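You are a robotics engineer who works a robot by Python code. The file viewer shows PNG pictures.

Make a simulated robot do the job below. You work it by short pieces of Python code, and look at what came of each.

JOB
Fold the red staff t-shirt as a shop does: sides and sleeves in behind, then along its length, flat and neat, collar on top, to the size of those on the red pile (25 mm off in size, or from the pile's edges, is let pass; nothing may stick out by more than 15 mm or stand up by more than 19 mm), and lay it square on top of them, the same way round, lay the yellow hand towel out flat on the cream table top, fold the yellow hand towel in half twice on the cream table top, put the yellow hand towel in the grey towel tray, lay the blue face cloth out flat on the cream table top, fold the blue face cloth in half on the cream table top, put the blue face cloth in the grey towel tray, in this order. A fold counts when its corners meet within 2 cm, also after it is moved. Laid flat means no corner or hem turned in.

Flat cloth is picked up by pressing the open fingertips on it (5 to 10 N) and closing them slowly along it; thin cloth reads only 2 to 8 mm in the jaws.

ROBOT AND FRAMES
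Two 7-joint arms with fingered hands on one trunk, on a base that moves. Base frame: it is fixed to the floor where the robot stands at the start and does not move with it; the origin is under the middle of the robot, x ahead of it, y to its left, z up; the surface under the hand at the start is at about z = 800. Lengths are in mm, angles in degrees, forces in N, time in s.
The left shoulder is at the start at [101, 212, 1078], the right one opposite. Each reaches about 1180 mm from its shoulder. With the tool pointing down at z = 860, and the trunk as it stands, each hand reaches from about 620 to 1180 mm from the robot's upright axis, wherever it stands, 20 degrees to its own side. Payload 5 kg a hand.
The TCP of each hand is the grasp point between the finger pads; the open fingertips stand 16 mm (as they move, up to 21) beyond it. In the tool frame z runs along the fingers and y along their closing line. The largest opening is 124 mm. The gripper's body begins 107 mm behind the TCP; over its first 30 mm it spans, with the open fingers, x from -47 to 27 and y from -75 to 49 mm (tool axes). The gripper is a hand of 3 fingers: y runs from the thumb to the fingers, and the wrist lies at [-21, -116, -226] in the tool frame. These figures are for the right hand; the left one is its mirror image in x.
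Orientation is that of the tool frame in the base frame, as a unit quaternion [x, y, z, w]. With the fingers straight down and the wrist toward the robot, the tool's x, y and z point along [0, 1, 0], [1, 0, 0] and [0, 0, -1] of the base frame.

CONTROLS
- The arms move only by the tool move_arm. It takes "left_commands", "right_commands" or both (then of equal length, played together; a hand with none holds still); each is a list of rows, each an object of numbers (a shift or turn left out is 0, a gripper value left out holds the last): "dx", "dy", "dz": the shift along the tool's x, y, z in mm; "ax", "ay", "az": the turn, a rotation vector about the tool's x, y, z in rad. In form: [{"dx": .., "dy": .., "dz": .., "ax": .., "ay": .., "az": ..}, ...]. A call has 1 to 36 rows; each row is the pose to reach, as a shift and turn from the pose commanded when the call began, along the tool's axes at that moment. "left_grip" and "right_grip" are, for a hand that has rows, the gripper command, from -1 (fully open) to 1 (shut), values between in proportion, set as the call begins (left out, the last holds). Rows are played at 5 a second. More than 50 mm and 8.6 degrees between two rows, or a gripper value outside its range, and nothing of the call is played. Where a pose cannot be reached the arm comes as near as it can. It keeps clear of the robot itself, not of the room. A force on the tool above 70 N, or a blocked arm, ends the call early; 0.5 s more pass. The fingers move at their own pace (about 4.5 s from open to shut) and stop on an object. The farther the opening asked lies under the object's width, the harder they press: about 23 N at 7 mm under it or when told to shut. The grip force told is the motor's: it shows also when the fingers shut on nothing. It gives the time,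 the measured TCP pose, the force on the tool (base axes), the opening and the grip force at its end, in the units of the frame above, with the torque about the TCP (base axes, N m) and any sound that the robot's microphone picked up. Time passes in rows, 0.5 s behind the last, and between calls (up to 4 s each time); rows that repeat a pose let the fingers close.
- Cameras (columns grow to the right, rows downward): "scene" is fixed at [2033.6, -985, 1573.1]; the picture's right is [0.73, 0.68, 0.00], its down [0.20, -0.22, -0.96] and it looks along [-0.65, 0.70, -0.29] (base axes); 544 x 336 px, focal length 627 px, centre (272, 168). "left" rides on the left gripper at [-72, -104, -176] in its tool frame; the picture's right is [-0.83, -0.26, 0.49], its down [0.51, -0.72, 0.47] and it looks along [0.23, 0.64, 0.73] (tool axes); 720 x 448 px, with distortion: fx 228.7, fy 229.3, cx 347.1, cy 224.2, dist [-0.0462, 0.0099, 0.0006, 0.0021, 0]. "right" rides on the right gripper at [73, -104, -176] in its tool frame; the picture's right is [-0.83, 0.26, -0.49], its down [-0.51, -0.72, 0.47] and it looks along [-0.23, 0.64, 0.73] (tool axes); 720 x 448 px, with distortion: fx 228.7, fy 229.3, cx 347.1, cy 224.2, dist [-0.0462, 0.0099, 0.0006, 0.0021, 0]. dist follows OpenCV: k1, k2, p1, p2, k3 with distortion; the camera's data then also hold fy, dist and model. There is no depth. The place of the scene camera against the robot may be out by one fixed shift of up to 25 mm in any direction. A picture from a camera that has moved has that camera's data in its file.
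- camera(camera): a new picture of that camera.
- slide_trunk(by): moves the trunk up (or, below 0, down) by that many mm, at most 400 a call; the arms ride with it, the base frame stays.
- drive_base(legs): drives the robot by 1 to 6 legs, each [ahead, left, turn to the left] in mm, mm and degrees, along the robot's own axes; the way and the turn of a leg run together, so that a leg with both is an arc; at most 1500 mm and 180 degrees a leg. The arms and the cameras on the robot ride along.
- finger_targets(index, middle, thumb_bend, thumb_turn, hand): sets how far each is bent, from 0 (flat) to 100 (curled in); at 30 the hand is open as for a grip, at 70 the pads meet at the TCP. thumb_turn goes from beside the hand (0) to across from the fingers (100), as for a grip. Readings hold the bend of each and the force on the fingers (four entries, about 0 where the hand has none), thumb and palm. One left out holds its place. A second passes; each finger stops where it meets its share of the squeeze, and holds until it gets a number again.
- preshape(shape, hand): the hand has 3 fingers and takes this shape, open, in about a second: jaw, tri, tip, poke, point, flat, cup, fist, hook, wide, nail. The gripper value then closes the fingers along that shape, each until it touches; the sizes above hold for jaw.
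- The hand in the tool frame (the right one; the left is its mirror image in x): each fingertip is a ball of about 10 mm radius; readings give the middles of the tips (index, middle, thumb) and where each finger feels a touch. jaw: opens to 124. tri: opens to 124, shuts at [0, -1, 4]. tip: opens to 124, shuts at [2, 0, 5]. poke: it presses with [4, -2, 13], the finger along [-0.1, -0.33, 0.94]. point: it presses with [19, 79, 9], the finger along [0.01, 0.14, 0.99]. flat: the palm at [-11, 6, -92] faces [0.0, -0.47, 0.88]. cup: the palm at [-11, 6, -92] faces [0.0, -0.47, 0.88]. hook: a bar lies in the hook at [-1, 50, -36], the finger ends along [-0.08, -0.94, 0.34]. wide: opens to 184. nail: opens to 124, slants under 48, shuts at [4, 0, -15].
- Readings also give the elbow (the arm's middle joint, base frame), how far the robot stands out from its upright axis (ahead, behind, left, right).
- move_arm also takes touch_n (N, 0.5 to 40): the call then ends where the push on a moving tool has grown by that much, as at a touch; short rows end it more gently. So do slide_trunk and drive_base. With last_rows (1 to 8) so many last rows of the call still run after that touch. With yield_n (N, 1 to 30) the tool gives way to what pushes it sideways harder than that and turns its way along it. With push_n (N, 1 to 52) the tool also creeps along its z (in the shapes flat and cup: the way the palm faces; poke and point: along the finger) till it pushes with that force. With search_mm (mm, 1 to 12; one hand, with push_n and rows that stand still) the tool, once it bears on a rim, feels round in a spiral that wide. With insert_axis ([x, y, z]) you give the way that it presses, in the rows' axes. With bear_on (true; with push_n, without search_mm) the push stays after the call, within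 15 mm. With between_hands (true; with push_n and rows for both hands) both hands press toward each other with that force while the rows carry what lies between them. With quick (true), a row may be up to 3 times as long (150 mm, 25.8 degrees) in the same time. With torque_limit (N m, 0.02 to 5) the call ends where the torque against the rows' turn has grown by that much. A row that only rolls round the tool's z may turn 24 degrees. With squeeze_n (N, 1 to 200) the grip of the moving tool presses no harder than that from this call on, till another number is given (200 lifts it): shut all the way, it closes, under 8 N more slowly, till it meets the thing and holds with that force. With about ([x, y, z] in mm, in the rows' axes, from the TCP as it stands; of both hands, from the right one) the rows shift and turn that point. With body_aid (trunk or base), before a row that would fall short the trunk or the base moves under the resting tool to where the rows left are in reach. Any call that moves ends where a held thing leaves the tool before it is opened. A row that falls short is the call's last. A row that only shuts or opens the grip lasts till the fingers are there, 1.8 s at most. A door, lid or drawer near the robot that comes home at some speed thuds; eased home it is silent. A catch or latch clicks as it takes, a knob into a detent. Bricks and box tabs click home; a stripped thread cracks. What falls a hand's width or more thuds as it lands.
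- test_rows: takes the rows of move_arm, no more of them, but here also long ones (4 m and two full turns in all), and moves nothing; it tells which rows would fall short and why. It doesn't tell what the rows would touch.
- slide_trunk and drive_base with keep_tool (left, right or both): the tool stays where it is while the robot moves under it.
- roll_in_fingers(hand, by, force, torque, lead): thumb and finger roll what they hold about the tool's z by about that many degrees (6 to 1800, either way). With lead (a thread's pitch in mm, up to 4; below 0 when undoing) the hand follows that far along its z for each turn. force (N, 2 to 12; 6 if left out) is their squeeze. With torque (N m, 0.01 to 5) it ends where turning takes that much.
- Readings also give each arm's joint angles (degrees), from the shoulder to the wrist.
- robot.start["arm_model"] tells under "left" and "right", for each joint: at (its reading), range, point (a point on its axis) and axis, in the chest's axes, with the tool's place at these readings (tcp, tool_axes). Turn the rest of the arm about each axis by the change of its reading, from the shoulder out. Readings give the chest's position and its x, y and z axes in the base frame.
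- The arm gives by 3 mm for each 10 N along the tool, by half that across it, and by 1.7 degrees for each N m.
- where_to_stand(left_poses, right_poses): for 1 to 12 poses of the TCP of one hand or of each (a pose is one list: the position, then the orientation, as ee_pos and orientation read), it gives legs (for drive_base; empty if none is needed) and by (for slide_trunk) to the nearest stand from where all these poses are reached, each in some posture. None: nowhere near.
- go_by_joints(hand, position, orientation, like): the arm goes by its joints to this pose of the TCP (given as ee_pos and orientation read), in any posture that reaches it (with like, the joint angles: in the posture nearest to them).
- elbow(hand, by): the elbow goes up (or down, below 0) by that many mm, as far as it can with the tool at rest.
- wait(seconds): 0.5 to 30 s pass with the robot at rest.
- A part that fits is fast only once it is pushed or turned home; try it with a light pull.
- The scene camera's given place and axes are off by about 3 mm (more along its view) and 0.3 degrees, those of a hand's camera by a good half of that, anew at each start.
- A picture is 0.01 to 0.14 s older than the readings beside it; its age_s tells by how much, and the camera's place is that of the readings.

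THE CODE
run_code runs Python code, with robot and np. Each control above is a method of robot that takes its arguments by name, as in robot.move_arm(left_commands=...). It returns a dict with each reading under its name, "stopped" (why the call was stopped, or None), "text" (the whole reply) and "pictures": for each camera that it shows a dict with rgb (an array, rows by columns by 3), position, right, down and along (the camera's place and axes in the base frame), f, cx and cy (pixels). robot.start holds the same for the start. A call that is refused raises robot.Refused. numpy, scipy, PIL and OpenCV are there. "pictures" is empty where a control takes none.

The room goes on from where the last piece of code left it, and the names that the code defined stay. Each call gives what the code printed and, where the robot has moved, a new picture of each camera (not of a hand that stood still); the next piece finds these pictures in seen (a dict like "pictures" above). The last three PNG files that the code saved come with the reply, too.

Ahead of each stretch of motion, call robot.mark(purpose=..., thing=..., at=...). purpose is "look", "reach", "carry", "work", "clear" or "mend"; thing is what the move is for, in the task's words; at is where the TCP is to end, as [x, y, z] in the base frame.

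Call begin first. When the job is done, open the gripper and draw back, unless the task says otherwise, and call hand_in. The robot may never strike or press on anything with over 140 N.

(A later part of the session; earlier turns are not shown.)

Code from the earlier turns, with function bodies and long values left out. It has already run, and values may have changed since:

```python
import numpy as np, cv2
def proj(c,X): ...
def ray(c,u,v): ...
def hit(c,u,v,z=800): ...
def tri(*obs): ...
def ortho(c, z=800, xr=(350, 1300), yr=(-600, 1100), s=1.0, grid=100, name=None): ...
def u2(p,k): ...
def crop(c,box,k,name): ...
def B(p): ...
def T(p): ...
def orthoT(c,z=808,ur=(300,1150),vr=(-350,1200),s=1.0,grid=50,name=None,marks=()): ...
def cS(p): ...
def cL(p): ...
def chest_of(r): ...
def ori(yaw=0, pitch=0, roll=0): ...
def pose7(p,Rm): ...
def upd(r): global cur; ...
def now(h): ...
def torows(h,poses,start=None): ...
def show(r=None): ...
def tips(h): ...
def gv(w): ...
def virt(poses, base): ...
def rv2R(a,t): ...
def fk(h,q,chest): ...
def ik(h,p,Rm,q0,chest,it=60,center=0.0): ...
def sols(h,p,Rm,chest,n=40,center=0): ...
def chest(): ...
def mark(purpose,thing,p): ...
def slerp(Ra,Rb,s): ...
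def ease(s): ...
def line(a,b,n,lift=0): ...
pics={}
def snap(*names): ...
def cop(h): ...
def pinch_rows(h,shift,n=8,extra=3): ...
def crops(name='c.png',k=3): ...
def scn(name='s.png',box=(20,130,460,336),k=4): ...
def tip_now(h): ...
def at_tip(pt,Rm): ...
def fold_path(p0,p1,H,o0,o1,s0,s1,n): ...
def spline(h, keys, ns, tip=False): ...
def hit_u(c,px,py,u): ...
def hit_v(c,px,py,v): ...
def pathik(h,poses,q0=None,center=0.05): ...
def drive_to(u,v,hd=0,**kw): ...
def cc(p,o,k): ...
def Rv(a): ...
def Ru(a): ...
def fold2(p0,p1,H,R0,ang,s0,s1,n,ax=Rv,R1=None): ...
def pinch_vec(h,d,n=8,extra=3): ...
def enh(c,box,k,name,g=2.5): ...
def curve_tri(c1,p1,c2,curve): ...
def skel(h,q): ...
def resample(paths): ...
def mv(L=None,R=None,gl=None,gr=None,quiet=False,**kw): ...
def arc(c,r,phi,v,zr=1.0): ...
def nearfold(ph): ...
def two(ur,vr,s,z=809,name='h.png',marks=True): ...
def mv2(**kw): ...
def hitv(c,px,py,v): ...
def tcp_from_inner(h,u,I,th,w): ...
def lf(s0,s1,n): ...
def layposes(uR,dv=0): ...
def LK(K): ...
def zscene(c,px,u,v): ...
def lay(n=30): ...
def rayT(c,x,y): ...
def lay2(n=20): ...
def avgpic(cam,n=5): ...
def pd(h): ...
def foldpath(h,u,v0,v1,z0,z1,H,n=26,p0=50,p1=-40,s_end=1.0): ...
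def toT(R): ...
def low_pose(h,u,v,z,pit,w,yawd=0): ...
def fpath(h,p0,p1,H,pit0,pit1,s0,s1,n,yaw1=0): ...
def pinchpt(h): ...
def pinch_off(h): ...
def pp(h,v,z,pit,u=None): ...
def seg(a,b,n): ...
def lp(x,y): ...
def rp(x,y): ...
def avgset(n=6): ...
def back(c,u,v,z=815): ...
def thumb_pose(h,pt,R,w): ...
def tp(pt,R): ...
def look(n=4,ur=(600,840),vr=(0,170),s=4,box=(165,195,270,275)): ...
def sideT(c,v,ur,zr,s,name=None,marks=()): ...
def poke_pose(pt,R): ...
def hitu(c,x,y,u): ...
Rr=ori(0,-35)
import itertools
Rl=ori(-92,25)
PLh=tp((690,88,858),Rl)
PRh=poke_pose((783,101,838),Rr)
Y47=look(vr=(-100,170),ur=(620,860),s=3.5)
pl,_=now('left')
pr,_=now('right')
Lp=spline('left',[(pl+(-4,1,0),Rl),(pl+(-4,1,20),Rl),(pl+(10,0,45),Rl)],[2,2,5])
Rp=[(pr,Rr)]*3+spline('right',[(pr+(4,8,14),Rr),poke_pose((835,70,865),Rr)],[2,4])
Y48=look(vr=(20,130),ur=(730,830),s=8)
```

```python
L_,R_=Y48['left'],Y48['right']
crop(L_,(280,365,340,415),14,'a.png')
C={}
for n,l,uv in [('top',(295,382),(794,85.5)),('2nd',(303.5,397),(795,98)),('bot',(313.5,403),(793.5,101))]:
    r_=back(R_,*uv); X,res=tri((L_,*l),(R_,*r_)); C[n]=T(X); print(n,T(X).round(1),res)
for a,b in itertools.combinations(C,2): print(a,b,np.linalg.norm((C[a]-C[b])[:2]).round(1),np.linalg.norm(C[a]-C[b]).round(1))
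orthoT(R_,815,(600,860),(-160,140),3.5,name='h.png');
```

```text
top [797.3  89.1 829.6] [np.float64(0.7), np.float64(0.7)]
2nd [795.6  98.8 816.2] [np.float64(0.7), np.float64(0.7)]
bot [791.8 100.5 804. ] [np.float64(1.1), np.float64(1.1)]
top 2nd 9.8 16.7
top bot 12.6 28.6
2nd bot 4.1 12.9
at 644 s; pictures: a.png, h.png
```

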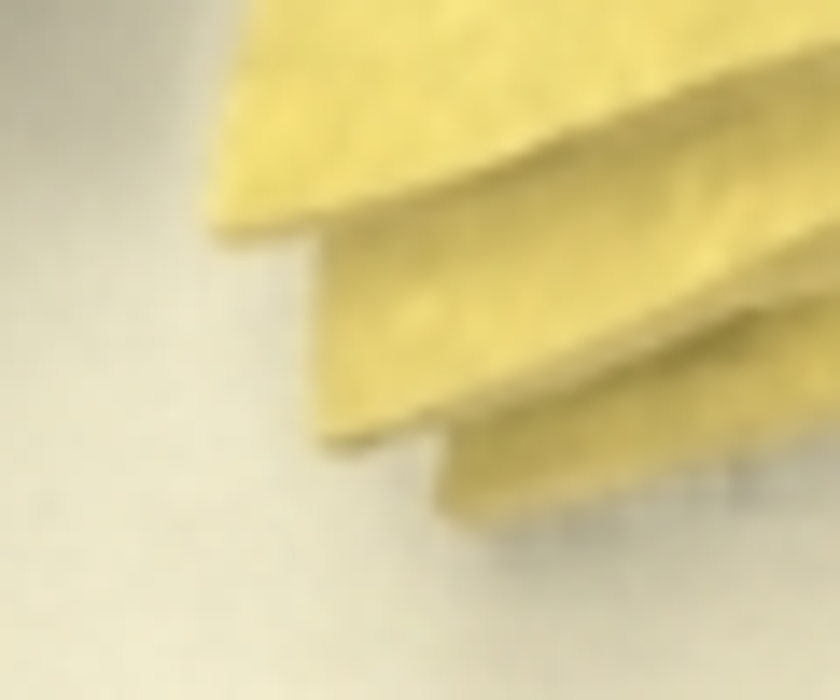

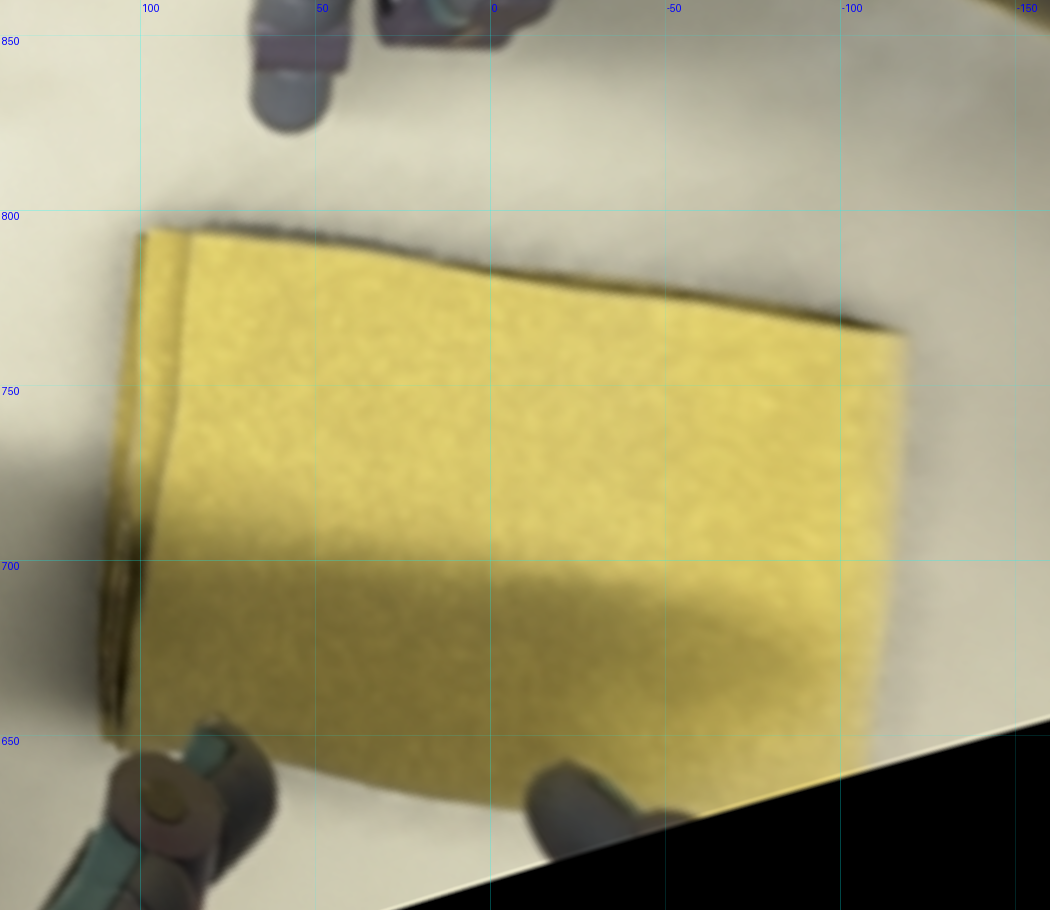

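```python
ks=[poke_pose(p_,Rr) for p_ in [(800,84,856),(796,86,840),(796,87,823)]]
mark('work','yellow hand towel: pat the corner down',ks[-1][0])
Rp=spline('right',ks,[3,2,3]); Rp+=[Rp[-1]]*5
r=mv2(R=Rp)
print(tips('right')[0])
r=mv2(R=spline('right',[poke_pose((800,87,848),Rr),poke_pose((835,70,868),Rr)],[3,3]))
Y49=look(vr=(20,130),ur=(730,830),s=8); crop(Y49['left'],(280,365,340,415),14,'a.png')
PRk=(np.array([660,-600,1040.]),ori(35,5))
Rp=spline('right',[((870,-80,960),ori(15,-18)),((800,-400,1030),ori(30,0)),PRk],[5,8,7])
print(robot.test_rows(right_commands=torows('right',Rp))['text'][:300])
```

```text
t 646.7 stopped: None
  left [686.3  58.8 894.8] F [-0.9, -0.2, -0.9] w 46.5 g 0.0 q [68, 51, -52, 93, 122, -64, -74] elb [ 323.  465. 1060.]
  right [791.4  82.8 833.1] F [0.4, 0.7, 1.5] w 0.0 g 0.0 q [98, -1, -88, 53, 74, -81, 54] elb [ 541. -273. 1149.]
[797.09530209  85.52579879 821.34039191]
t 648.4 stopped: None
  left [686.3  58.8 894.8] F [-0.8, 0.0, -1.0] w 46.5 g 0.1 q [68, 51, -52, 93, 122, -64, -74] elb [ 323.  465. 1060.]
  right [828.7  67.4 880.1] F [0.3, 0.6, 1.1] w 0.0 g 0.1 q [102, -2, -86, 47, 77, -83, 49] elb [ 548. -262. 1179.]
every row is in reach
right fingertips at the last pose, as now bent (base frame): [[734.0, -502.0, 1035.0], [730.0, -528.0, 1096.0], [722.0, -442.0, 1086.0]]
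at 648 s; pictures: scene, right, h.png, c.png, a.png
```

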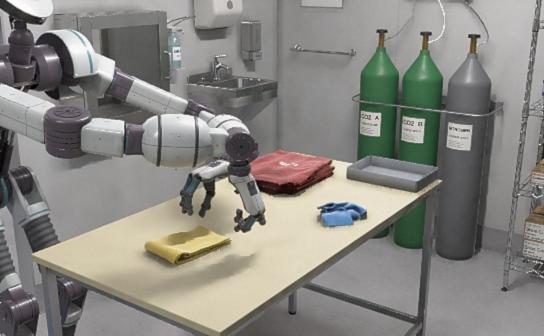

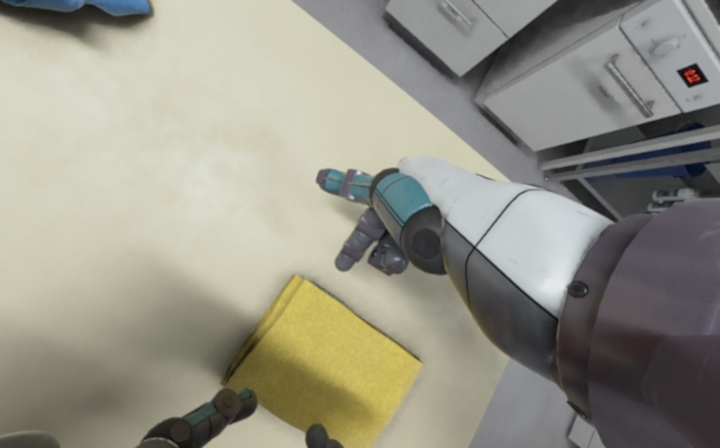

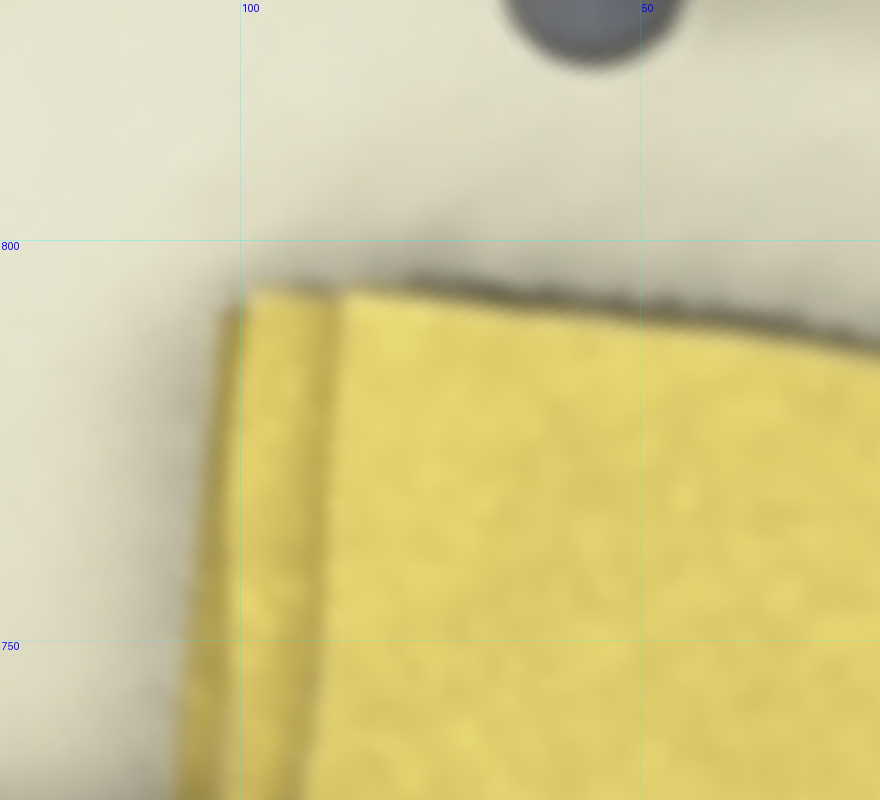

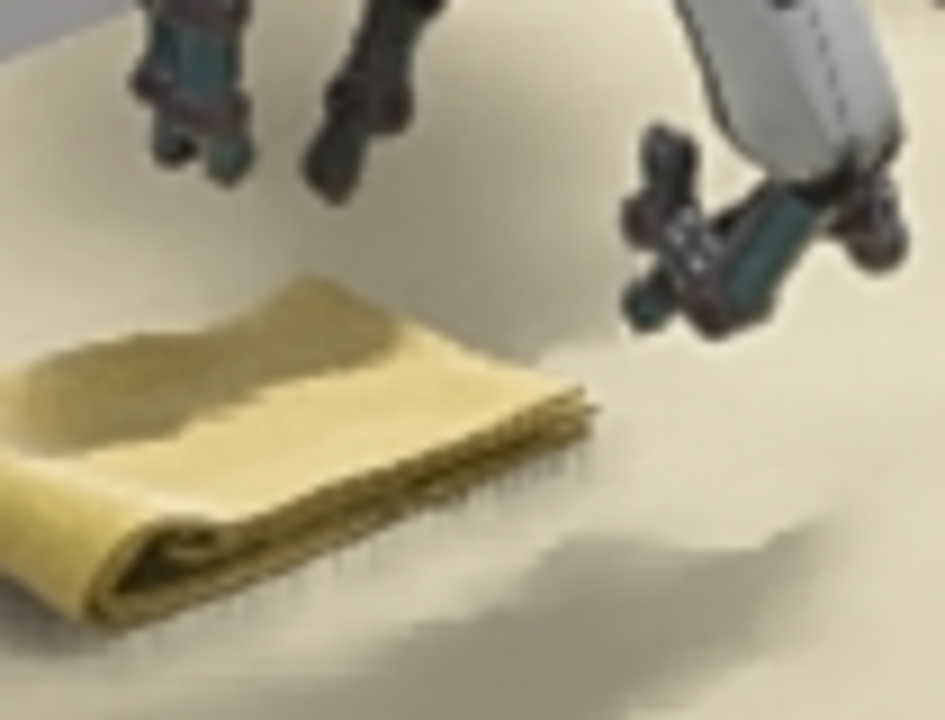

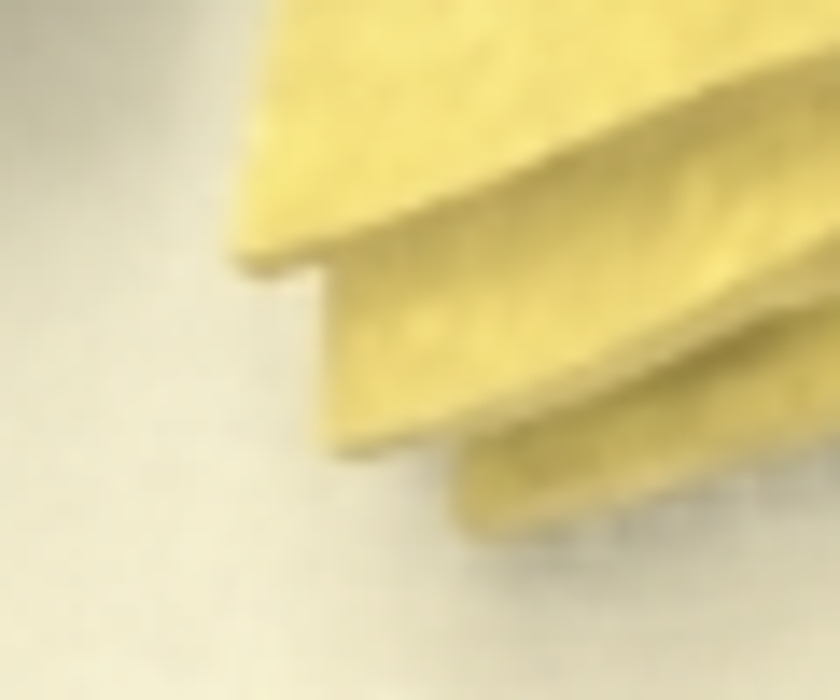

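```python
Rd=ori(-96,1)
mark('reach','yellow hand towel',(713,-40,831))
Lp=[now('left')]*6+spline('left',[((705,0,885),ori(-95,10)),((713,-40,846),Rd)],[7,7])
r=mv2(L=Lp,R=Rp,gl=gv(12))
r=mv(L=spline('left',[((713,-40,826),Rd)],[5]),touch_n=3)
print(tips('left').round(1))
p,_=now('left')
mark('carry','yellow hand towel: slide its fold over the table end',(705,-262,830))
Lp=spline('left',[((705,-262,p[2]-0.5),ori(-90,1))],[16])
print(robot.test_rows(left_commands=torows('left',Lp+[low_pose('left',700,-330,790,55,45)]))['text'][:300])
```

```text
t 653.1 stopped: None
  left [712.9 -39.7 845.4] F [0.1, -0.4, -0.6] w 11.8 g 0.0 q [81, 38, -67, 91, 94, -68, -54] elb [ 424.  379. 1072.]
  right [ 657.7 -600.2 1039.4] F [0.0, 0.2, 0.3] w 0.0 g 0.0 q [95, 88, -73, 106, 105, -48, -24] elb [ 126. -789. 1271.]
t 654.7 stopped: stopped in row 5 (left hand): the force on the tool changed by as much as was asked; the commanded pose now lies on the row's line, as far along as the tool got
  left [712.7 -39.8 832.3] F [0.0, -0.1, 2.5] w 11.0 g 0.0 q [81, 38, -68, 90, 95, -66, -55] elb [ 423.  379. 1068.]
  right [ 657.6 -599.8 1039.9] F [0.3, 0.2, 0.6] w 0.0 g 0.1 q [95, 88, -73, 106, 104, -49, -24] elb [ 127. -789. 1270.]
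!! stopped in row 5 (left hand): the force on the tool changed by as much as was asked; the commanded pose now lies on the row's line, as far along as the tool got []
[[703.  -53.5 827.4]
 [726.9 -56.7 827.6]
 [715.  -23.  827.8]]
every row is in reach
left fingertips at the last pose, as now bent (base frame): [[727.0, -230.0, 804.0], [751.0, -227.0, 804.0], [733.0, -212.0, 831.0]]
at 655 s; pictures: scene, right, left
```

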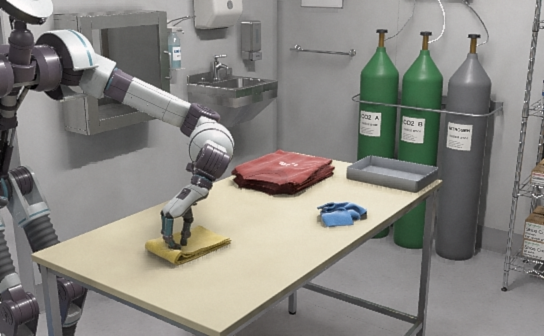

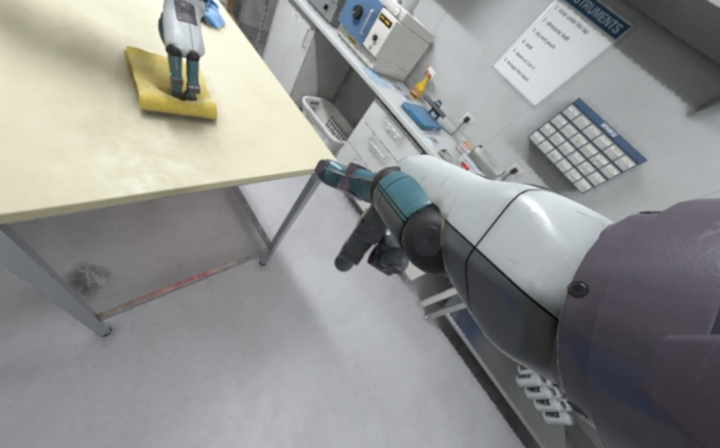

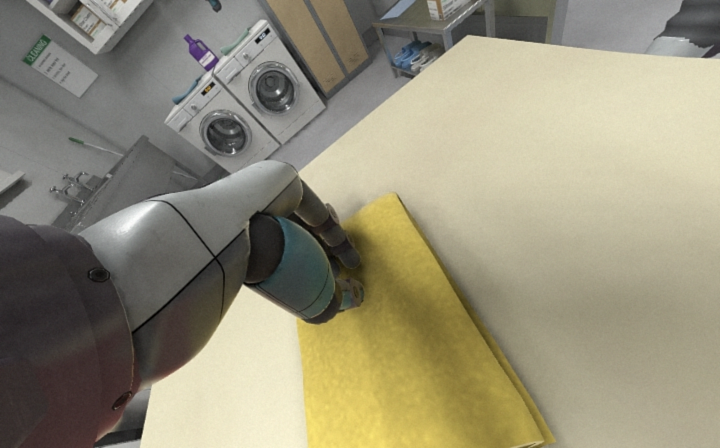

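```python
r=mv2(L=Lp)
Y50=avgset(3); pics.update(Y50)
two((580,860),(-400,-60),2.2,z=810,name='h.png'); crop(Y50['scene'],(95,225,215,305),9,'c.png'); print(tips('left').round(1))
```

```text
t 658.4 stopped: None
  left [ 705.3 -261.4  832.4] F [0.3, 0.5, 2.1] w 12.7 g 0.1 q [83, 19, -73, 85, 81, -60, -33] elb [ 488.  231. 1047.]
  right [ 657.6 -599.4 1040.4] F [0.0, 0.0, 0.3] w 0.0 g 0.0 q [95, 88, -73, 106, 104, -49, -24] elb [ 127. -789. 1269.]
[[ 696.3 -277.9  827.7]
 [ 720.8 -276.5  827.5]
 [ 705.1 -244.4  829.4]]
at 658 s; pictures: scene, left, h.png, c.png
```

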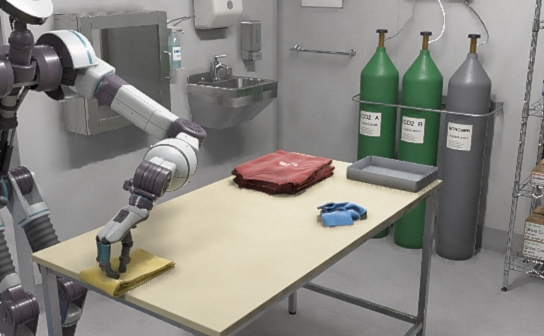

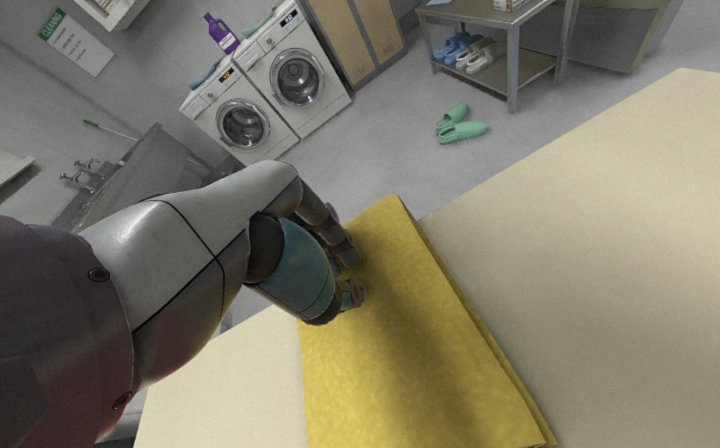

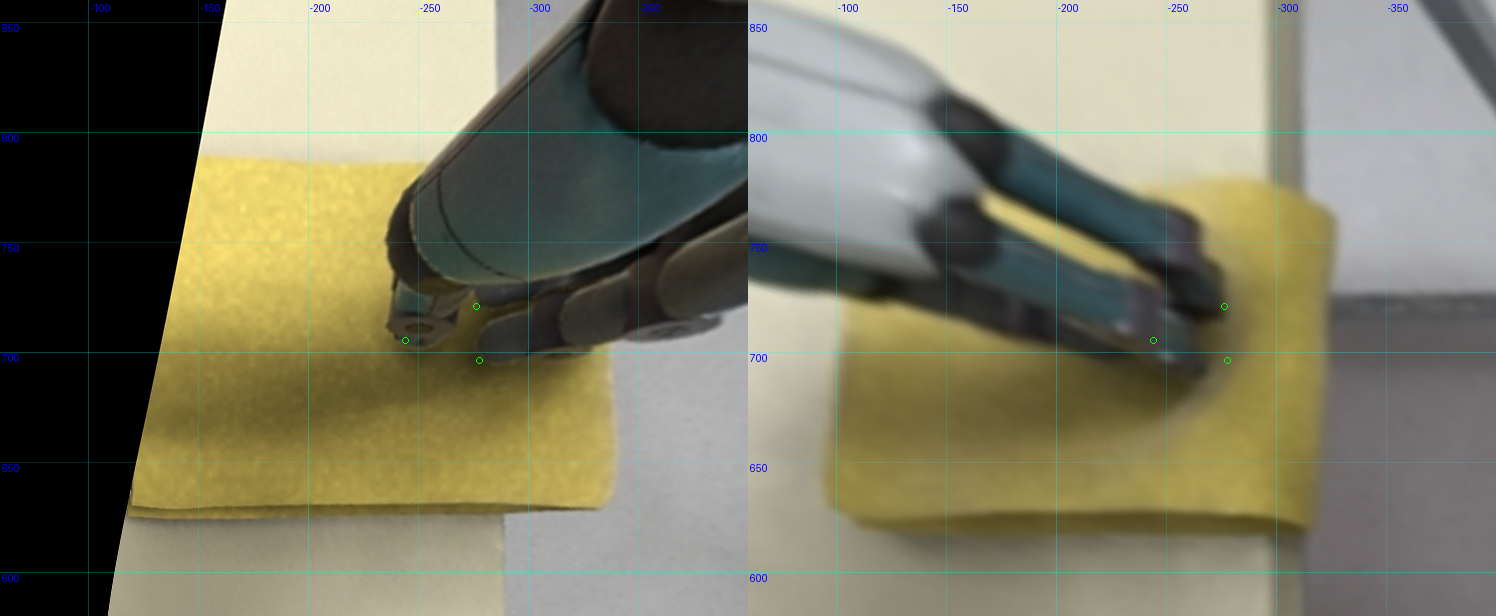

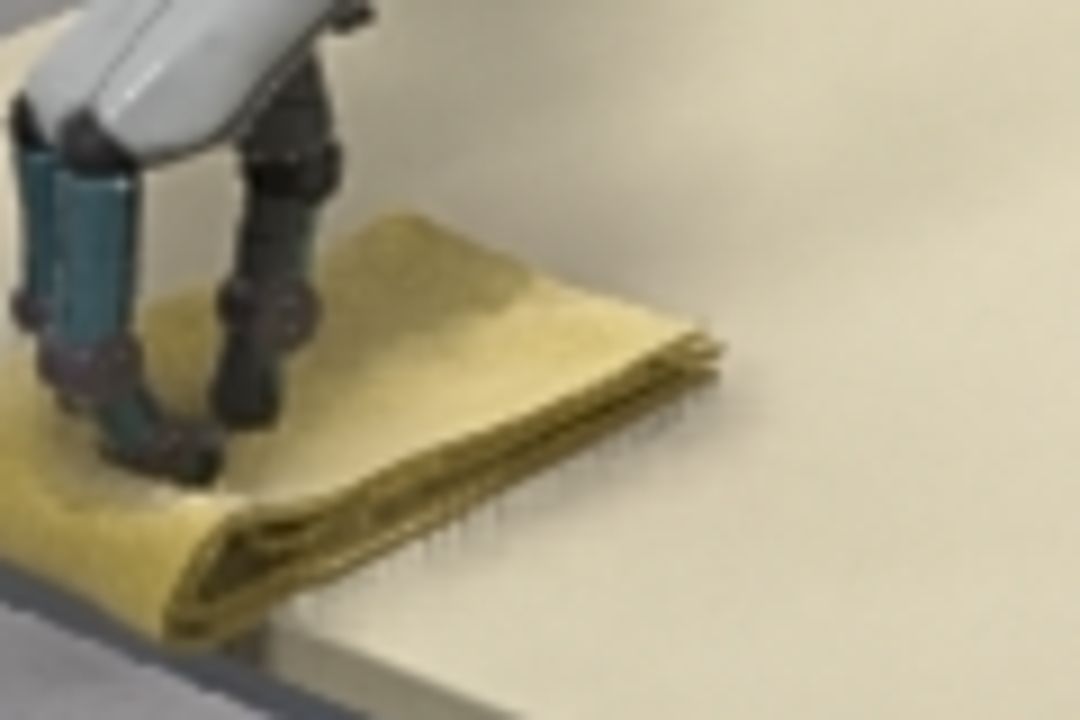

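```python
PIT=62
p,R=now('left')
G0=low_pose('left',704,-362,783,PIT,66); G1=low_pose('left',704,-311,783,PIT,66)
mark('reach','yellow hand towel',G1[0])
La=spline('left',[(p+(0,0,30),R)],[3])
Lb=[(p+(0,0,30),R),((704,-330,885),ori(-90,-35)),(G0[0]+(0,-8,35),ori(-90,-58)),G0,G1]
print(robot.test_rows(left_commands=torows('left',Lb))['text'][:300])
r=mv2(L=La)
r=mv2(L=spline('left',Lb[1:],[6,5,3,4]),gl=gv(66),touch_n=6)
print(tips('left').round(1))
Y51=avgset(3); pics.update(Y51); crop(Y51['scene'],(55,225,185,320),8,'c.png');
```

```text
left hand would fall short: row 4 (row 4: joint 2 at its end (1 is at the shoulder); short by 34.0 mm and 5.0 degrees; another posture of the arm reaches the last pose; with body_aid the robot looks for a place from which the rows are in reach)
left fingertips at the last pose, as now bent (base fra
t 659.5 stopped: None
  left [ 705.6 -262.5  861.9] F [0.0, -0.4, -0.5] w 10.4 g 0.1 q [85, 19, -72, 87, 82, -62, -32] elb [ 495.  235. 1063.]
  right [ 657.9 -599.8 1039.9] F [0.2, 0.2, 0.3] w 0.0 g 0.0 q [95, 88, -73, 106, 104, -49, -24] elb [ 127. -789. 1270.]
t 664.5 stopped: None
  left [ 703.9 -352.2  857.9] F [1.7, 0.2, 0.7] w 63.8 g 0.0 q [97, -24, -90, 37, 65, -100, -28] elb [ 486. -114. 1150.]
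  right [ 657.7 -599.7 1040. ] F [0.2, 0.1, 0.4] w 0.0 g 0.0 q [95, 88, -73, 106, 104, -49, -24] elb [ 127. -789. 1270.]
!! None ['left hand out of reach, approached as far as the arm can: row 12 (row 12: joint 2 at its end (1 is at the shoulder); short by 5.0 mm and 1.0 degrees)']
[[ 696.3 -370.8  819.8]
 [ 719.7 -370.8  820.4]
 [ 704.2 -325.7  892. ]]
at 664 s; pictures: scene, left, c.png
```

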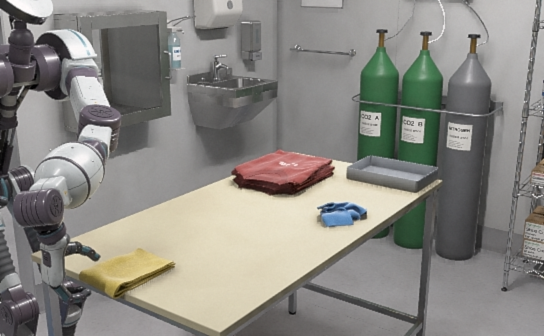

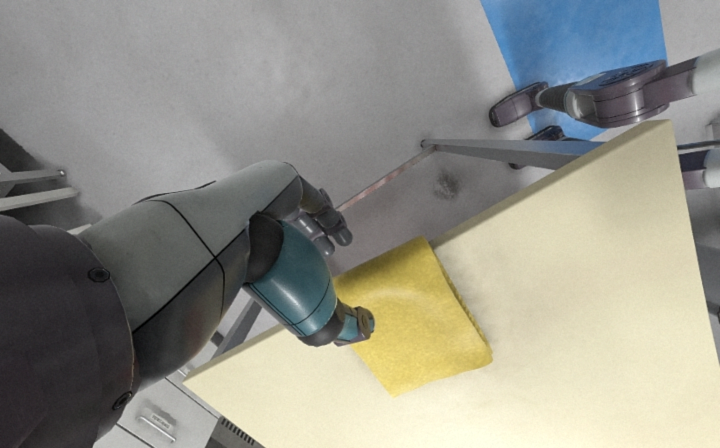

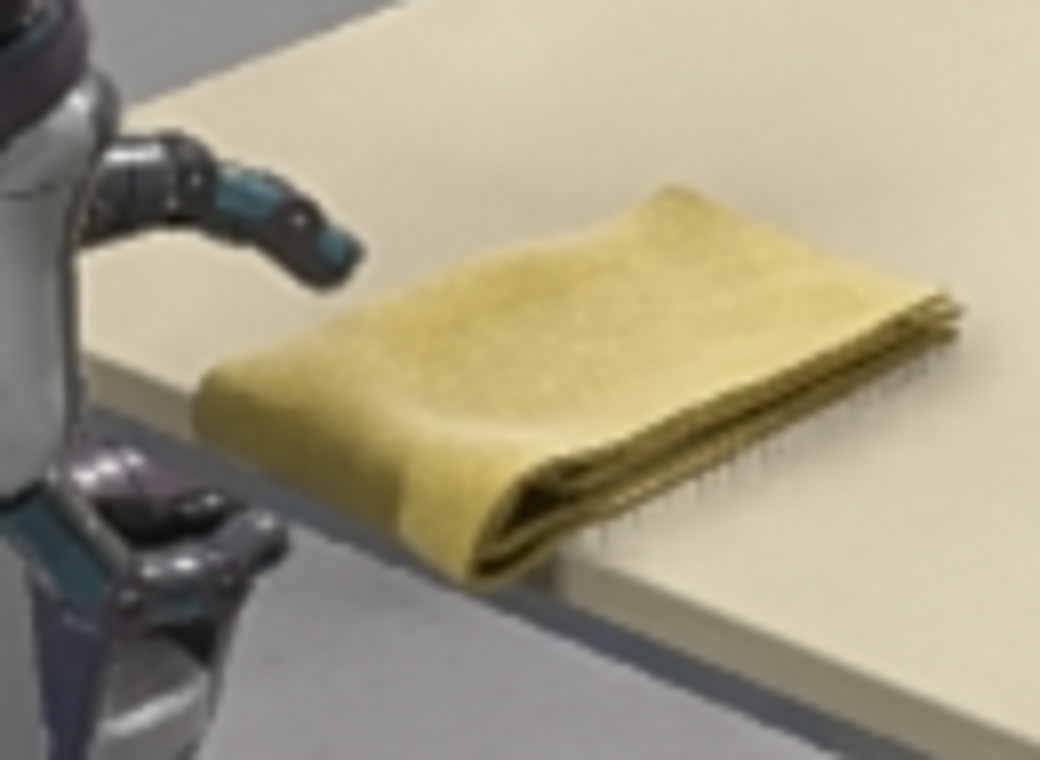

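```python
for PIT in (56,52,48,44):
    ks=[low_pose('left',704,-352,800,PIT,64),low_pose('left',704,-340,779,PIT,64),low_pose('left',704,-310,779,PIT,64),low_pose('left',704,-309,801,PIT,8)]
    print(PIT,robot.test_rows(left_commands=torows('left',ks))['text'][:200].replace('\n',' | '))
crop(Y51['scene'],(100,270,140,305),22,'c.png')
print([hitu(Y51['scene'],55+x/8,225+y/8,780).round(0) for x,y in [(470,585),(500,540),(540,465),(555,552)]])
```

```text
56 every row is in reach | left fingertips at the last pose, as now bent (base frame): [[731.0, -234.0, 778.0], [755.0, -231.0, 778.0], [733.0, -187.0, 849.0]]
52 every row is in reach | left fingertips at the last pose, as now bent (base frame): [[731.0, -236.0, 779.0], [755.0, -233.0, 779.0], [733.0, -184.0, 847.0]]
48 every row is in reach | left fingertips at the last pose, as now bent (base frame): [[731.0, -237.0, 780.0], [755.0, -234.0, 780.0], [732.0, -181.0, 844.0]]
44 every row is in reach | left fingertips at the last pose, as now bent (base frame): [[731.0, -239.0, 782.0], [755.0, -236.0, 782.0], [732.0, -178.0, 842.0]]
[array([ 780., -347.,  818.]), array([ 780., -335.,  828.]), array([ 780., -317.,  846.]), array([ 780., -314.,  815.])]
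at 664 s; pictures: scene, c.png
```

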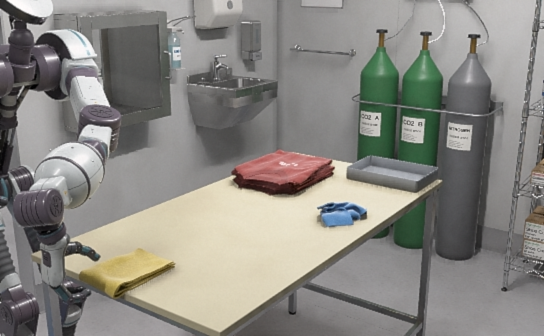

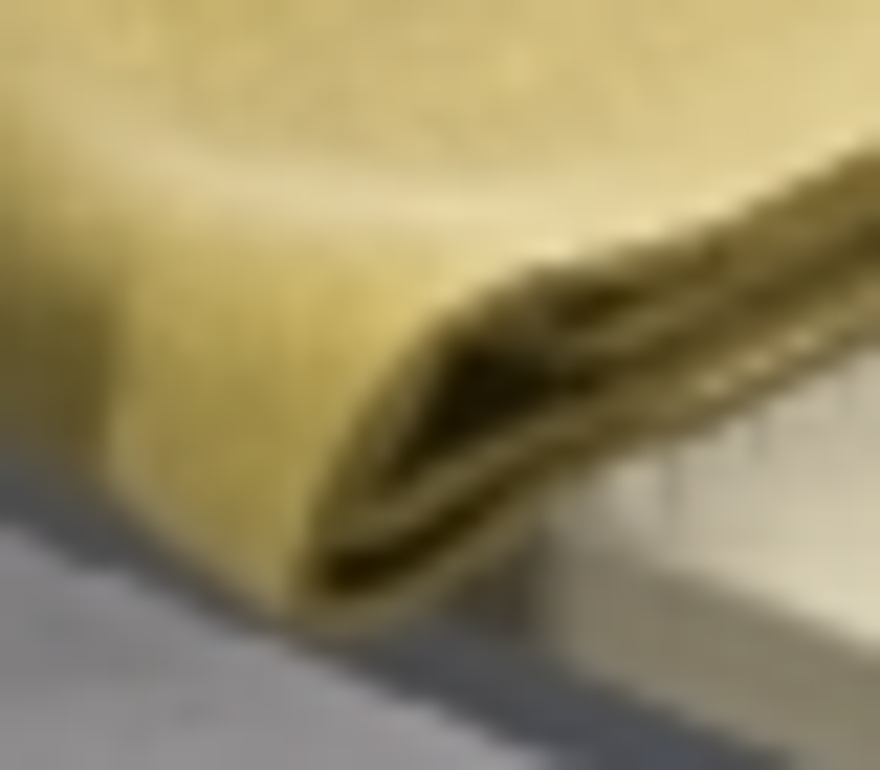

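```python
PIT=55
ks=[low_pose('left',704,-354,798,PIT,64),low_pose('left',704,-340,781,PIT,64),low_pose('left',704,-311,783,PIT,64)]
mark('reach','yellow hand towel',ks[-1][0])
r=mv2(L=spline('left',ks,[3,2,3]),touch_n=6)
print(tips('left').round(1))
p0,R=now('left'); p1=low_pose('left',704,-311,801,PIT,8)[0]; print(p0,p1)
Y52=avgset(3); pics.update(Y52); crop(Y52['scene'],(55,225,185,320),8,'c.png');
```

```text
t 668.2 stopped: None
  left [ 704.1 -290.5  820.6] F [1.6, 0.0, 0.4] w 63.8 g 0.1 q [94, -12, -90, 52, 65, -98, -25] elb [ 515.  -28. 1121.]
  right [ 657.7 -599.6 1040.3] F [-0.1, 0.0, 0.3] w 0.0 g 0.0 q [95, 88, -73, 106, 104, -49, -24] elb [ 127. -789. 1270.]
[[ 696.2 -310.5  783.2]
 [ 719.6 -310.6  783.8]
 [ 704.8 -262.9  853.7]]
[ 704.13765875 -290.54286693  820.6       ] [ 704.         -306.65611409  815.04922258]
at 668 s; pictures: scene, left, c.png
```

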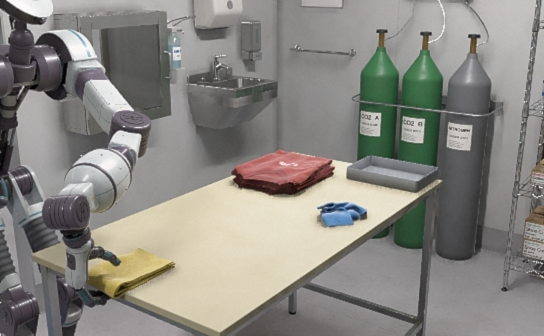

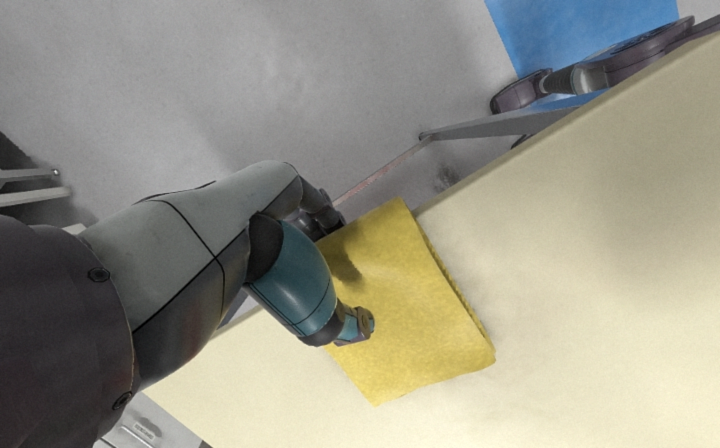

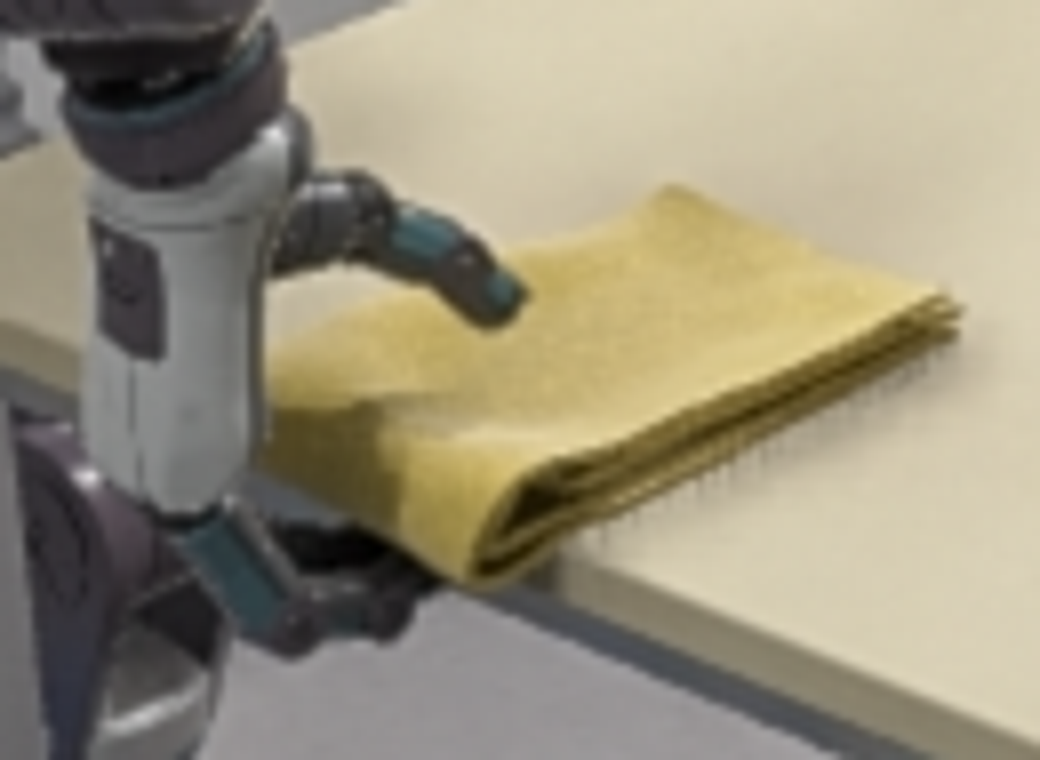

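```python
r=mv2(L=pinch_vec('left',(0,-17.5,-5),9,6),gl=1,squeeze_n=14)
print(tips('left').round(1),pd('left'))
Y53=avgset(3); pics.update(Y53); crop(Y53['scene'],(55,225,185,320),8,'c.png'); crop(Y53['left'],(280,170,520,420),4,'a.png');
```

```text
t 671.7 stopped: None
  left [ 703.7 -307.5  815.5] F [1.4, 0.6, 1.4] w 0.0 g 14.7 q [94, -15, -90, 47, 64, -97, -26] elb [ 507.  -51. 1121.]
  right [ 657.7 -599.7 1040.1] F [0.2, 0.1, 0.3] w 0.0 g 0.0 q [95, 88, -73, 106, 104, -49, -24] elb [ 127. -789. 1270.]
[[ 695.3 -306.4  808.1]
 [ 719.5 -306.2  807. ]
 [ 704.3 -290.6  831.3]] [29.4 32.6]
at 672 s; pictures: scene, left, c.png, a.png
```

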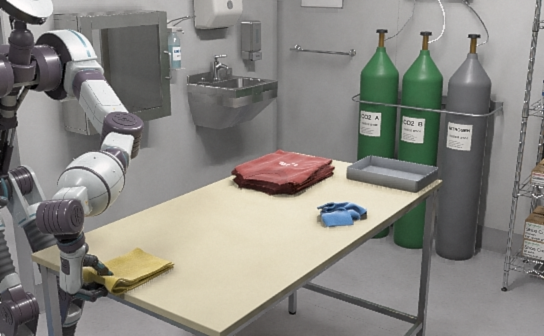

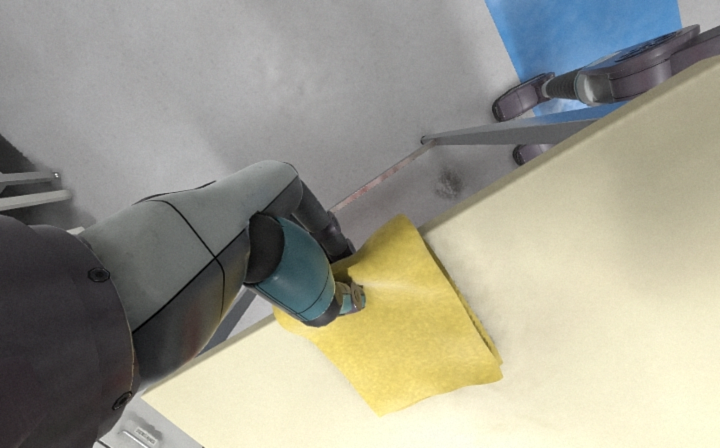

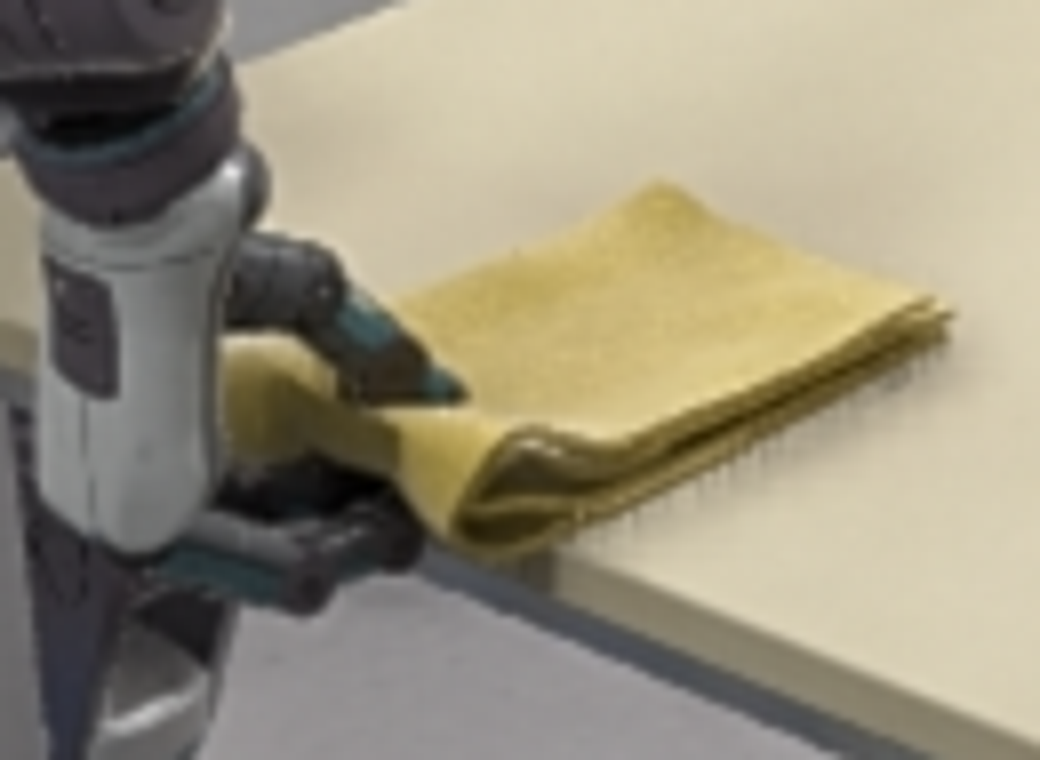

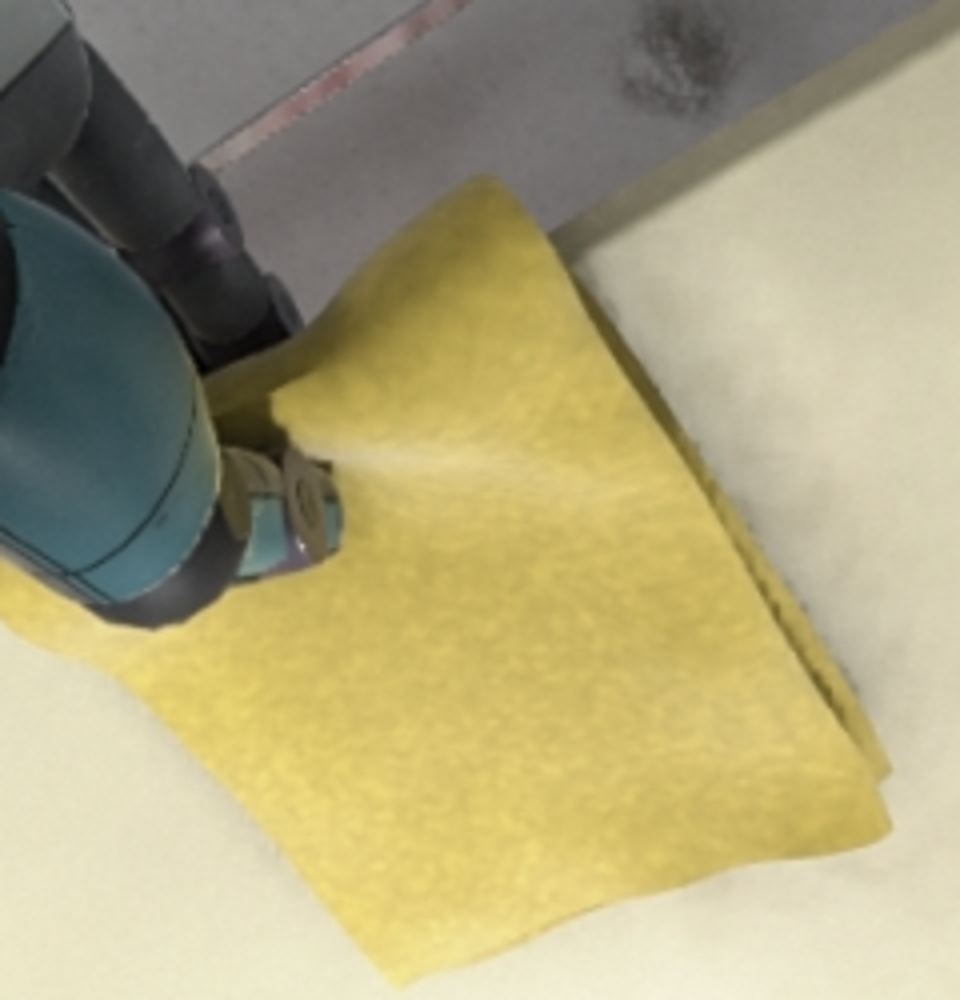

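```python
ks=[((704,-300,860),ori(-90,-50)),((704,-262,945),ori(-90,-34)),((704,-200,1020),ori(-90,-18)),((708,-120,1085),ori(-85,-10)),((725,130,1105),ori(-42,-10)),((728,360,1105),ori(0,-10))]
Lp=spline('left',ks,[4,4,4,4,9,10])
t=robot.test_rows(left_commands=torows('left',Lp))['text']; print(t[:300])
if t.startswith('every'):
    mark('carry','yellow hand towel',(733,947,1105))
    r=mv2(L=Lp); print(pd('left'))
    Y54=avgset(3); pics.update(Y54); crop(Y54['scene'],(200,90,330,230),6,'c.png')
```

```text
every row is in reach
left fingertips at the last pose, as now bent (base frame): [[682.0, 441.0, 1099.0], [678.0, 465.0, 1098.0], [654.0, 446.0, 1103.0]]
t 679.2 stopped: None
  left [ 726.7  360.2 1104.5] F [-0.1, -0.1, -0.8] w 0.0 g 13.5 q [89, 70, -51, 102, 73, -83, 27] elb [ 262.  552. 1218.]
  right [ 657.8 -599.7 1039.9] F [0.0, 0.1, 0.2] w 0.0 g 0.1 q [95, 88, -73, 106, 104, -49, -24] elb [ 127. -789. 1270.]
[29.1 30.1]
at 680 s; pictures: scene, left, c.png
```

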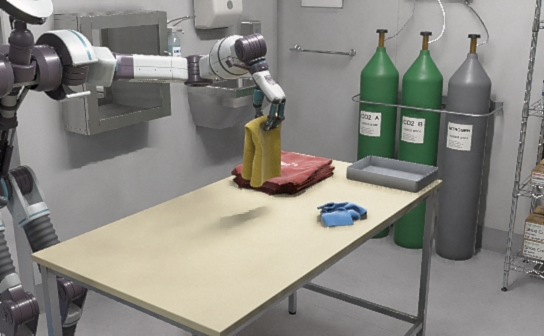

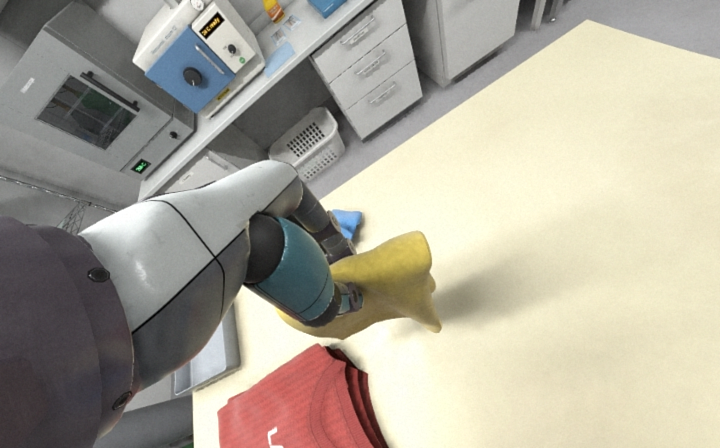

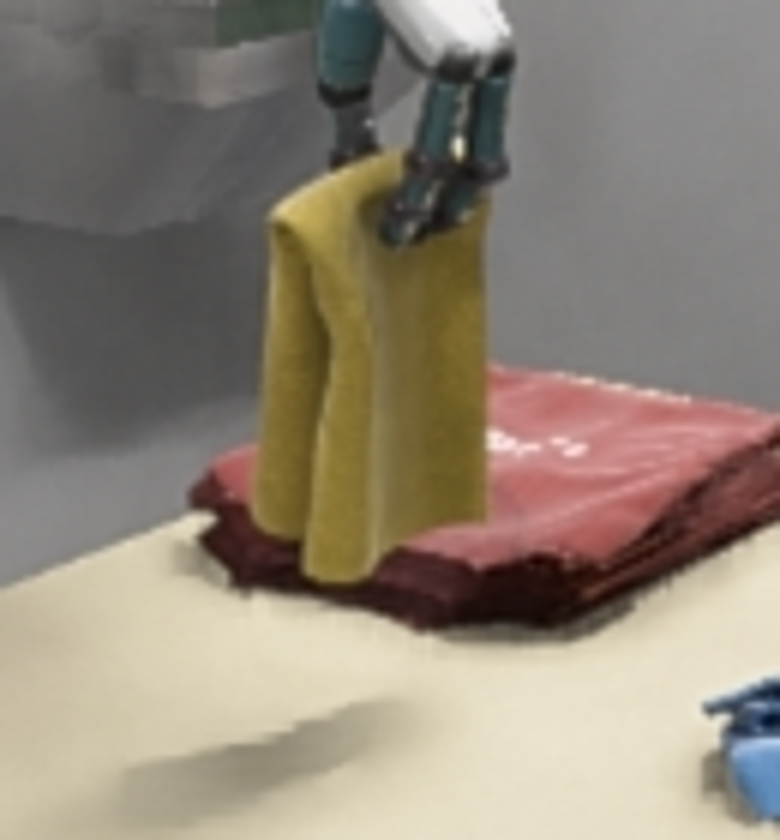

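```python
mark('carry','yellow hand towel',(733,947,1105))
r=drive_to(23,486,0)
Y55=avgset(3); pics.update(Y55); print(now('left')[0],now('right')[0],pd('left'))
crop(Y55['scene'],(300,70,450,210),6,'c.png'); orthoT(Y55['left'],863,(600,1120),(750,1120),1.8,name='h.png');
```

```text
t 686.1 stopped: None
  left [ 727.8  957.2 1104.5] F [0.0, -0.2, -0.7] w 0.0 g 14.0 q [89, 70, -51, 102, 73, -83, 27] elb [ 262. 1148. 1218.]
  right [ 663.9   -2.7 1039.8] F [0.0, -0.1, 0.4] w 0.0 g 0.0 q [95, 88, -73, 106, 104, -49, -24] elb [ 134. -195. 1270.]
base [ 22. 497.   0.] 0.20000000000000018
[ 727.81162448  957.22905267 1104.5       ] [ 663.89291347   -2.72936746 1039.8       ] [29.1 30.1]
at 687 s; pictures: scene, right, left, c.png, h.png
```

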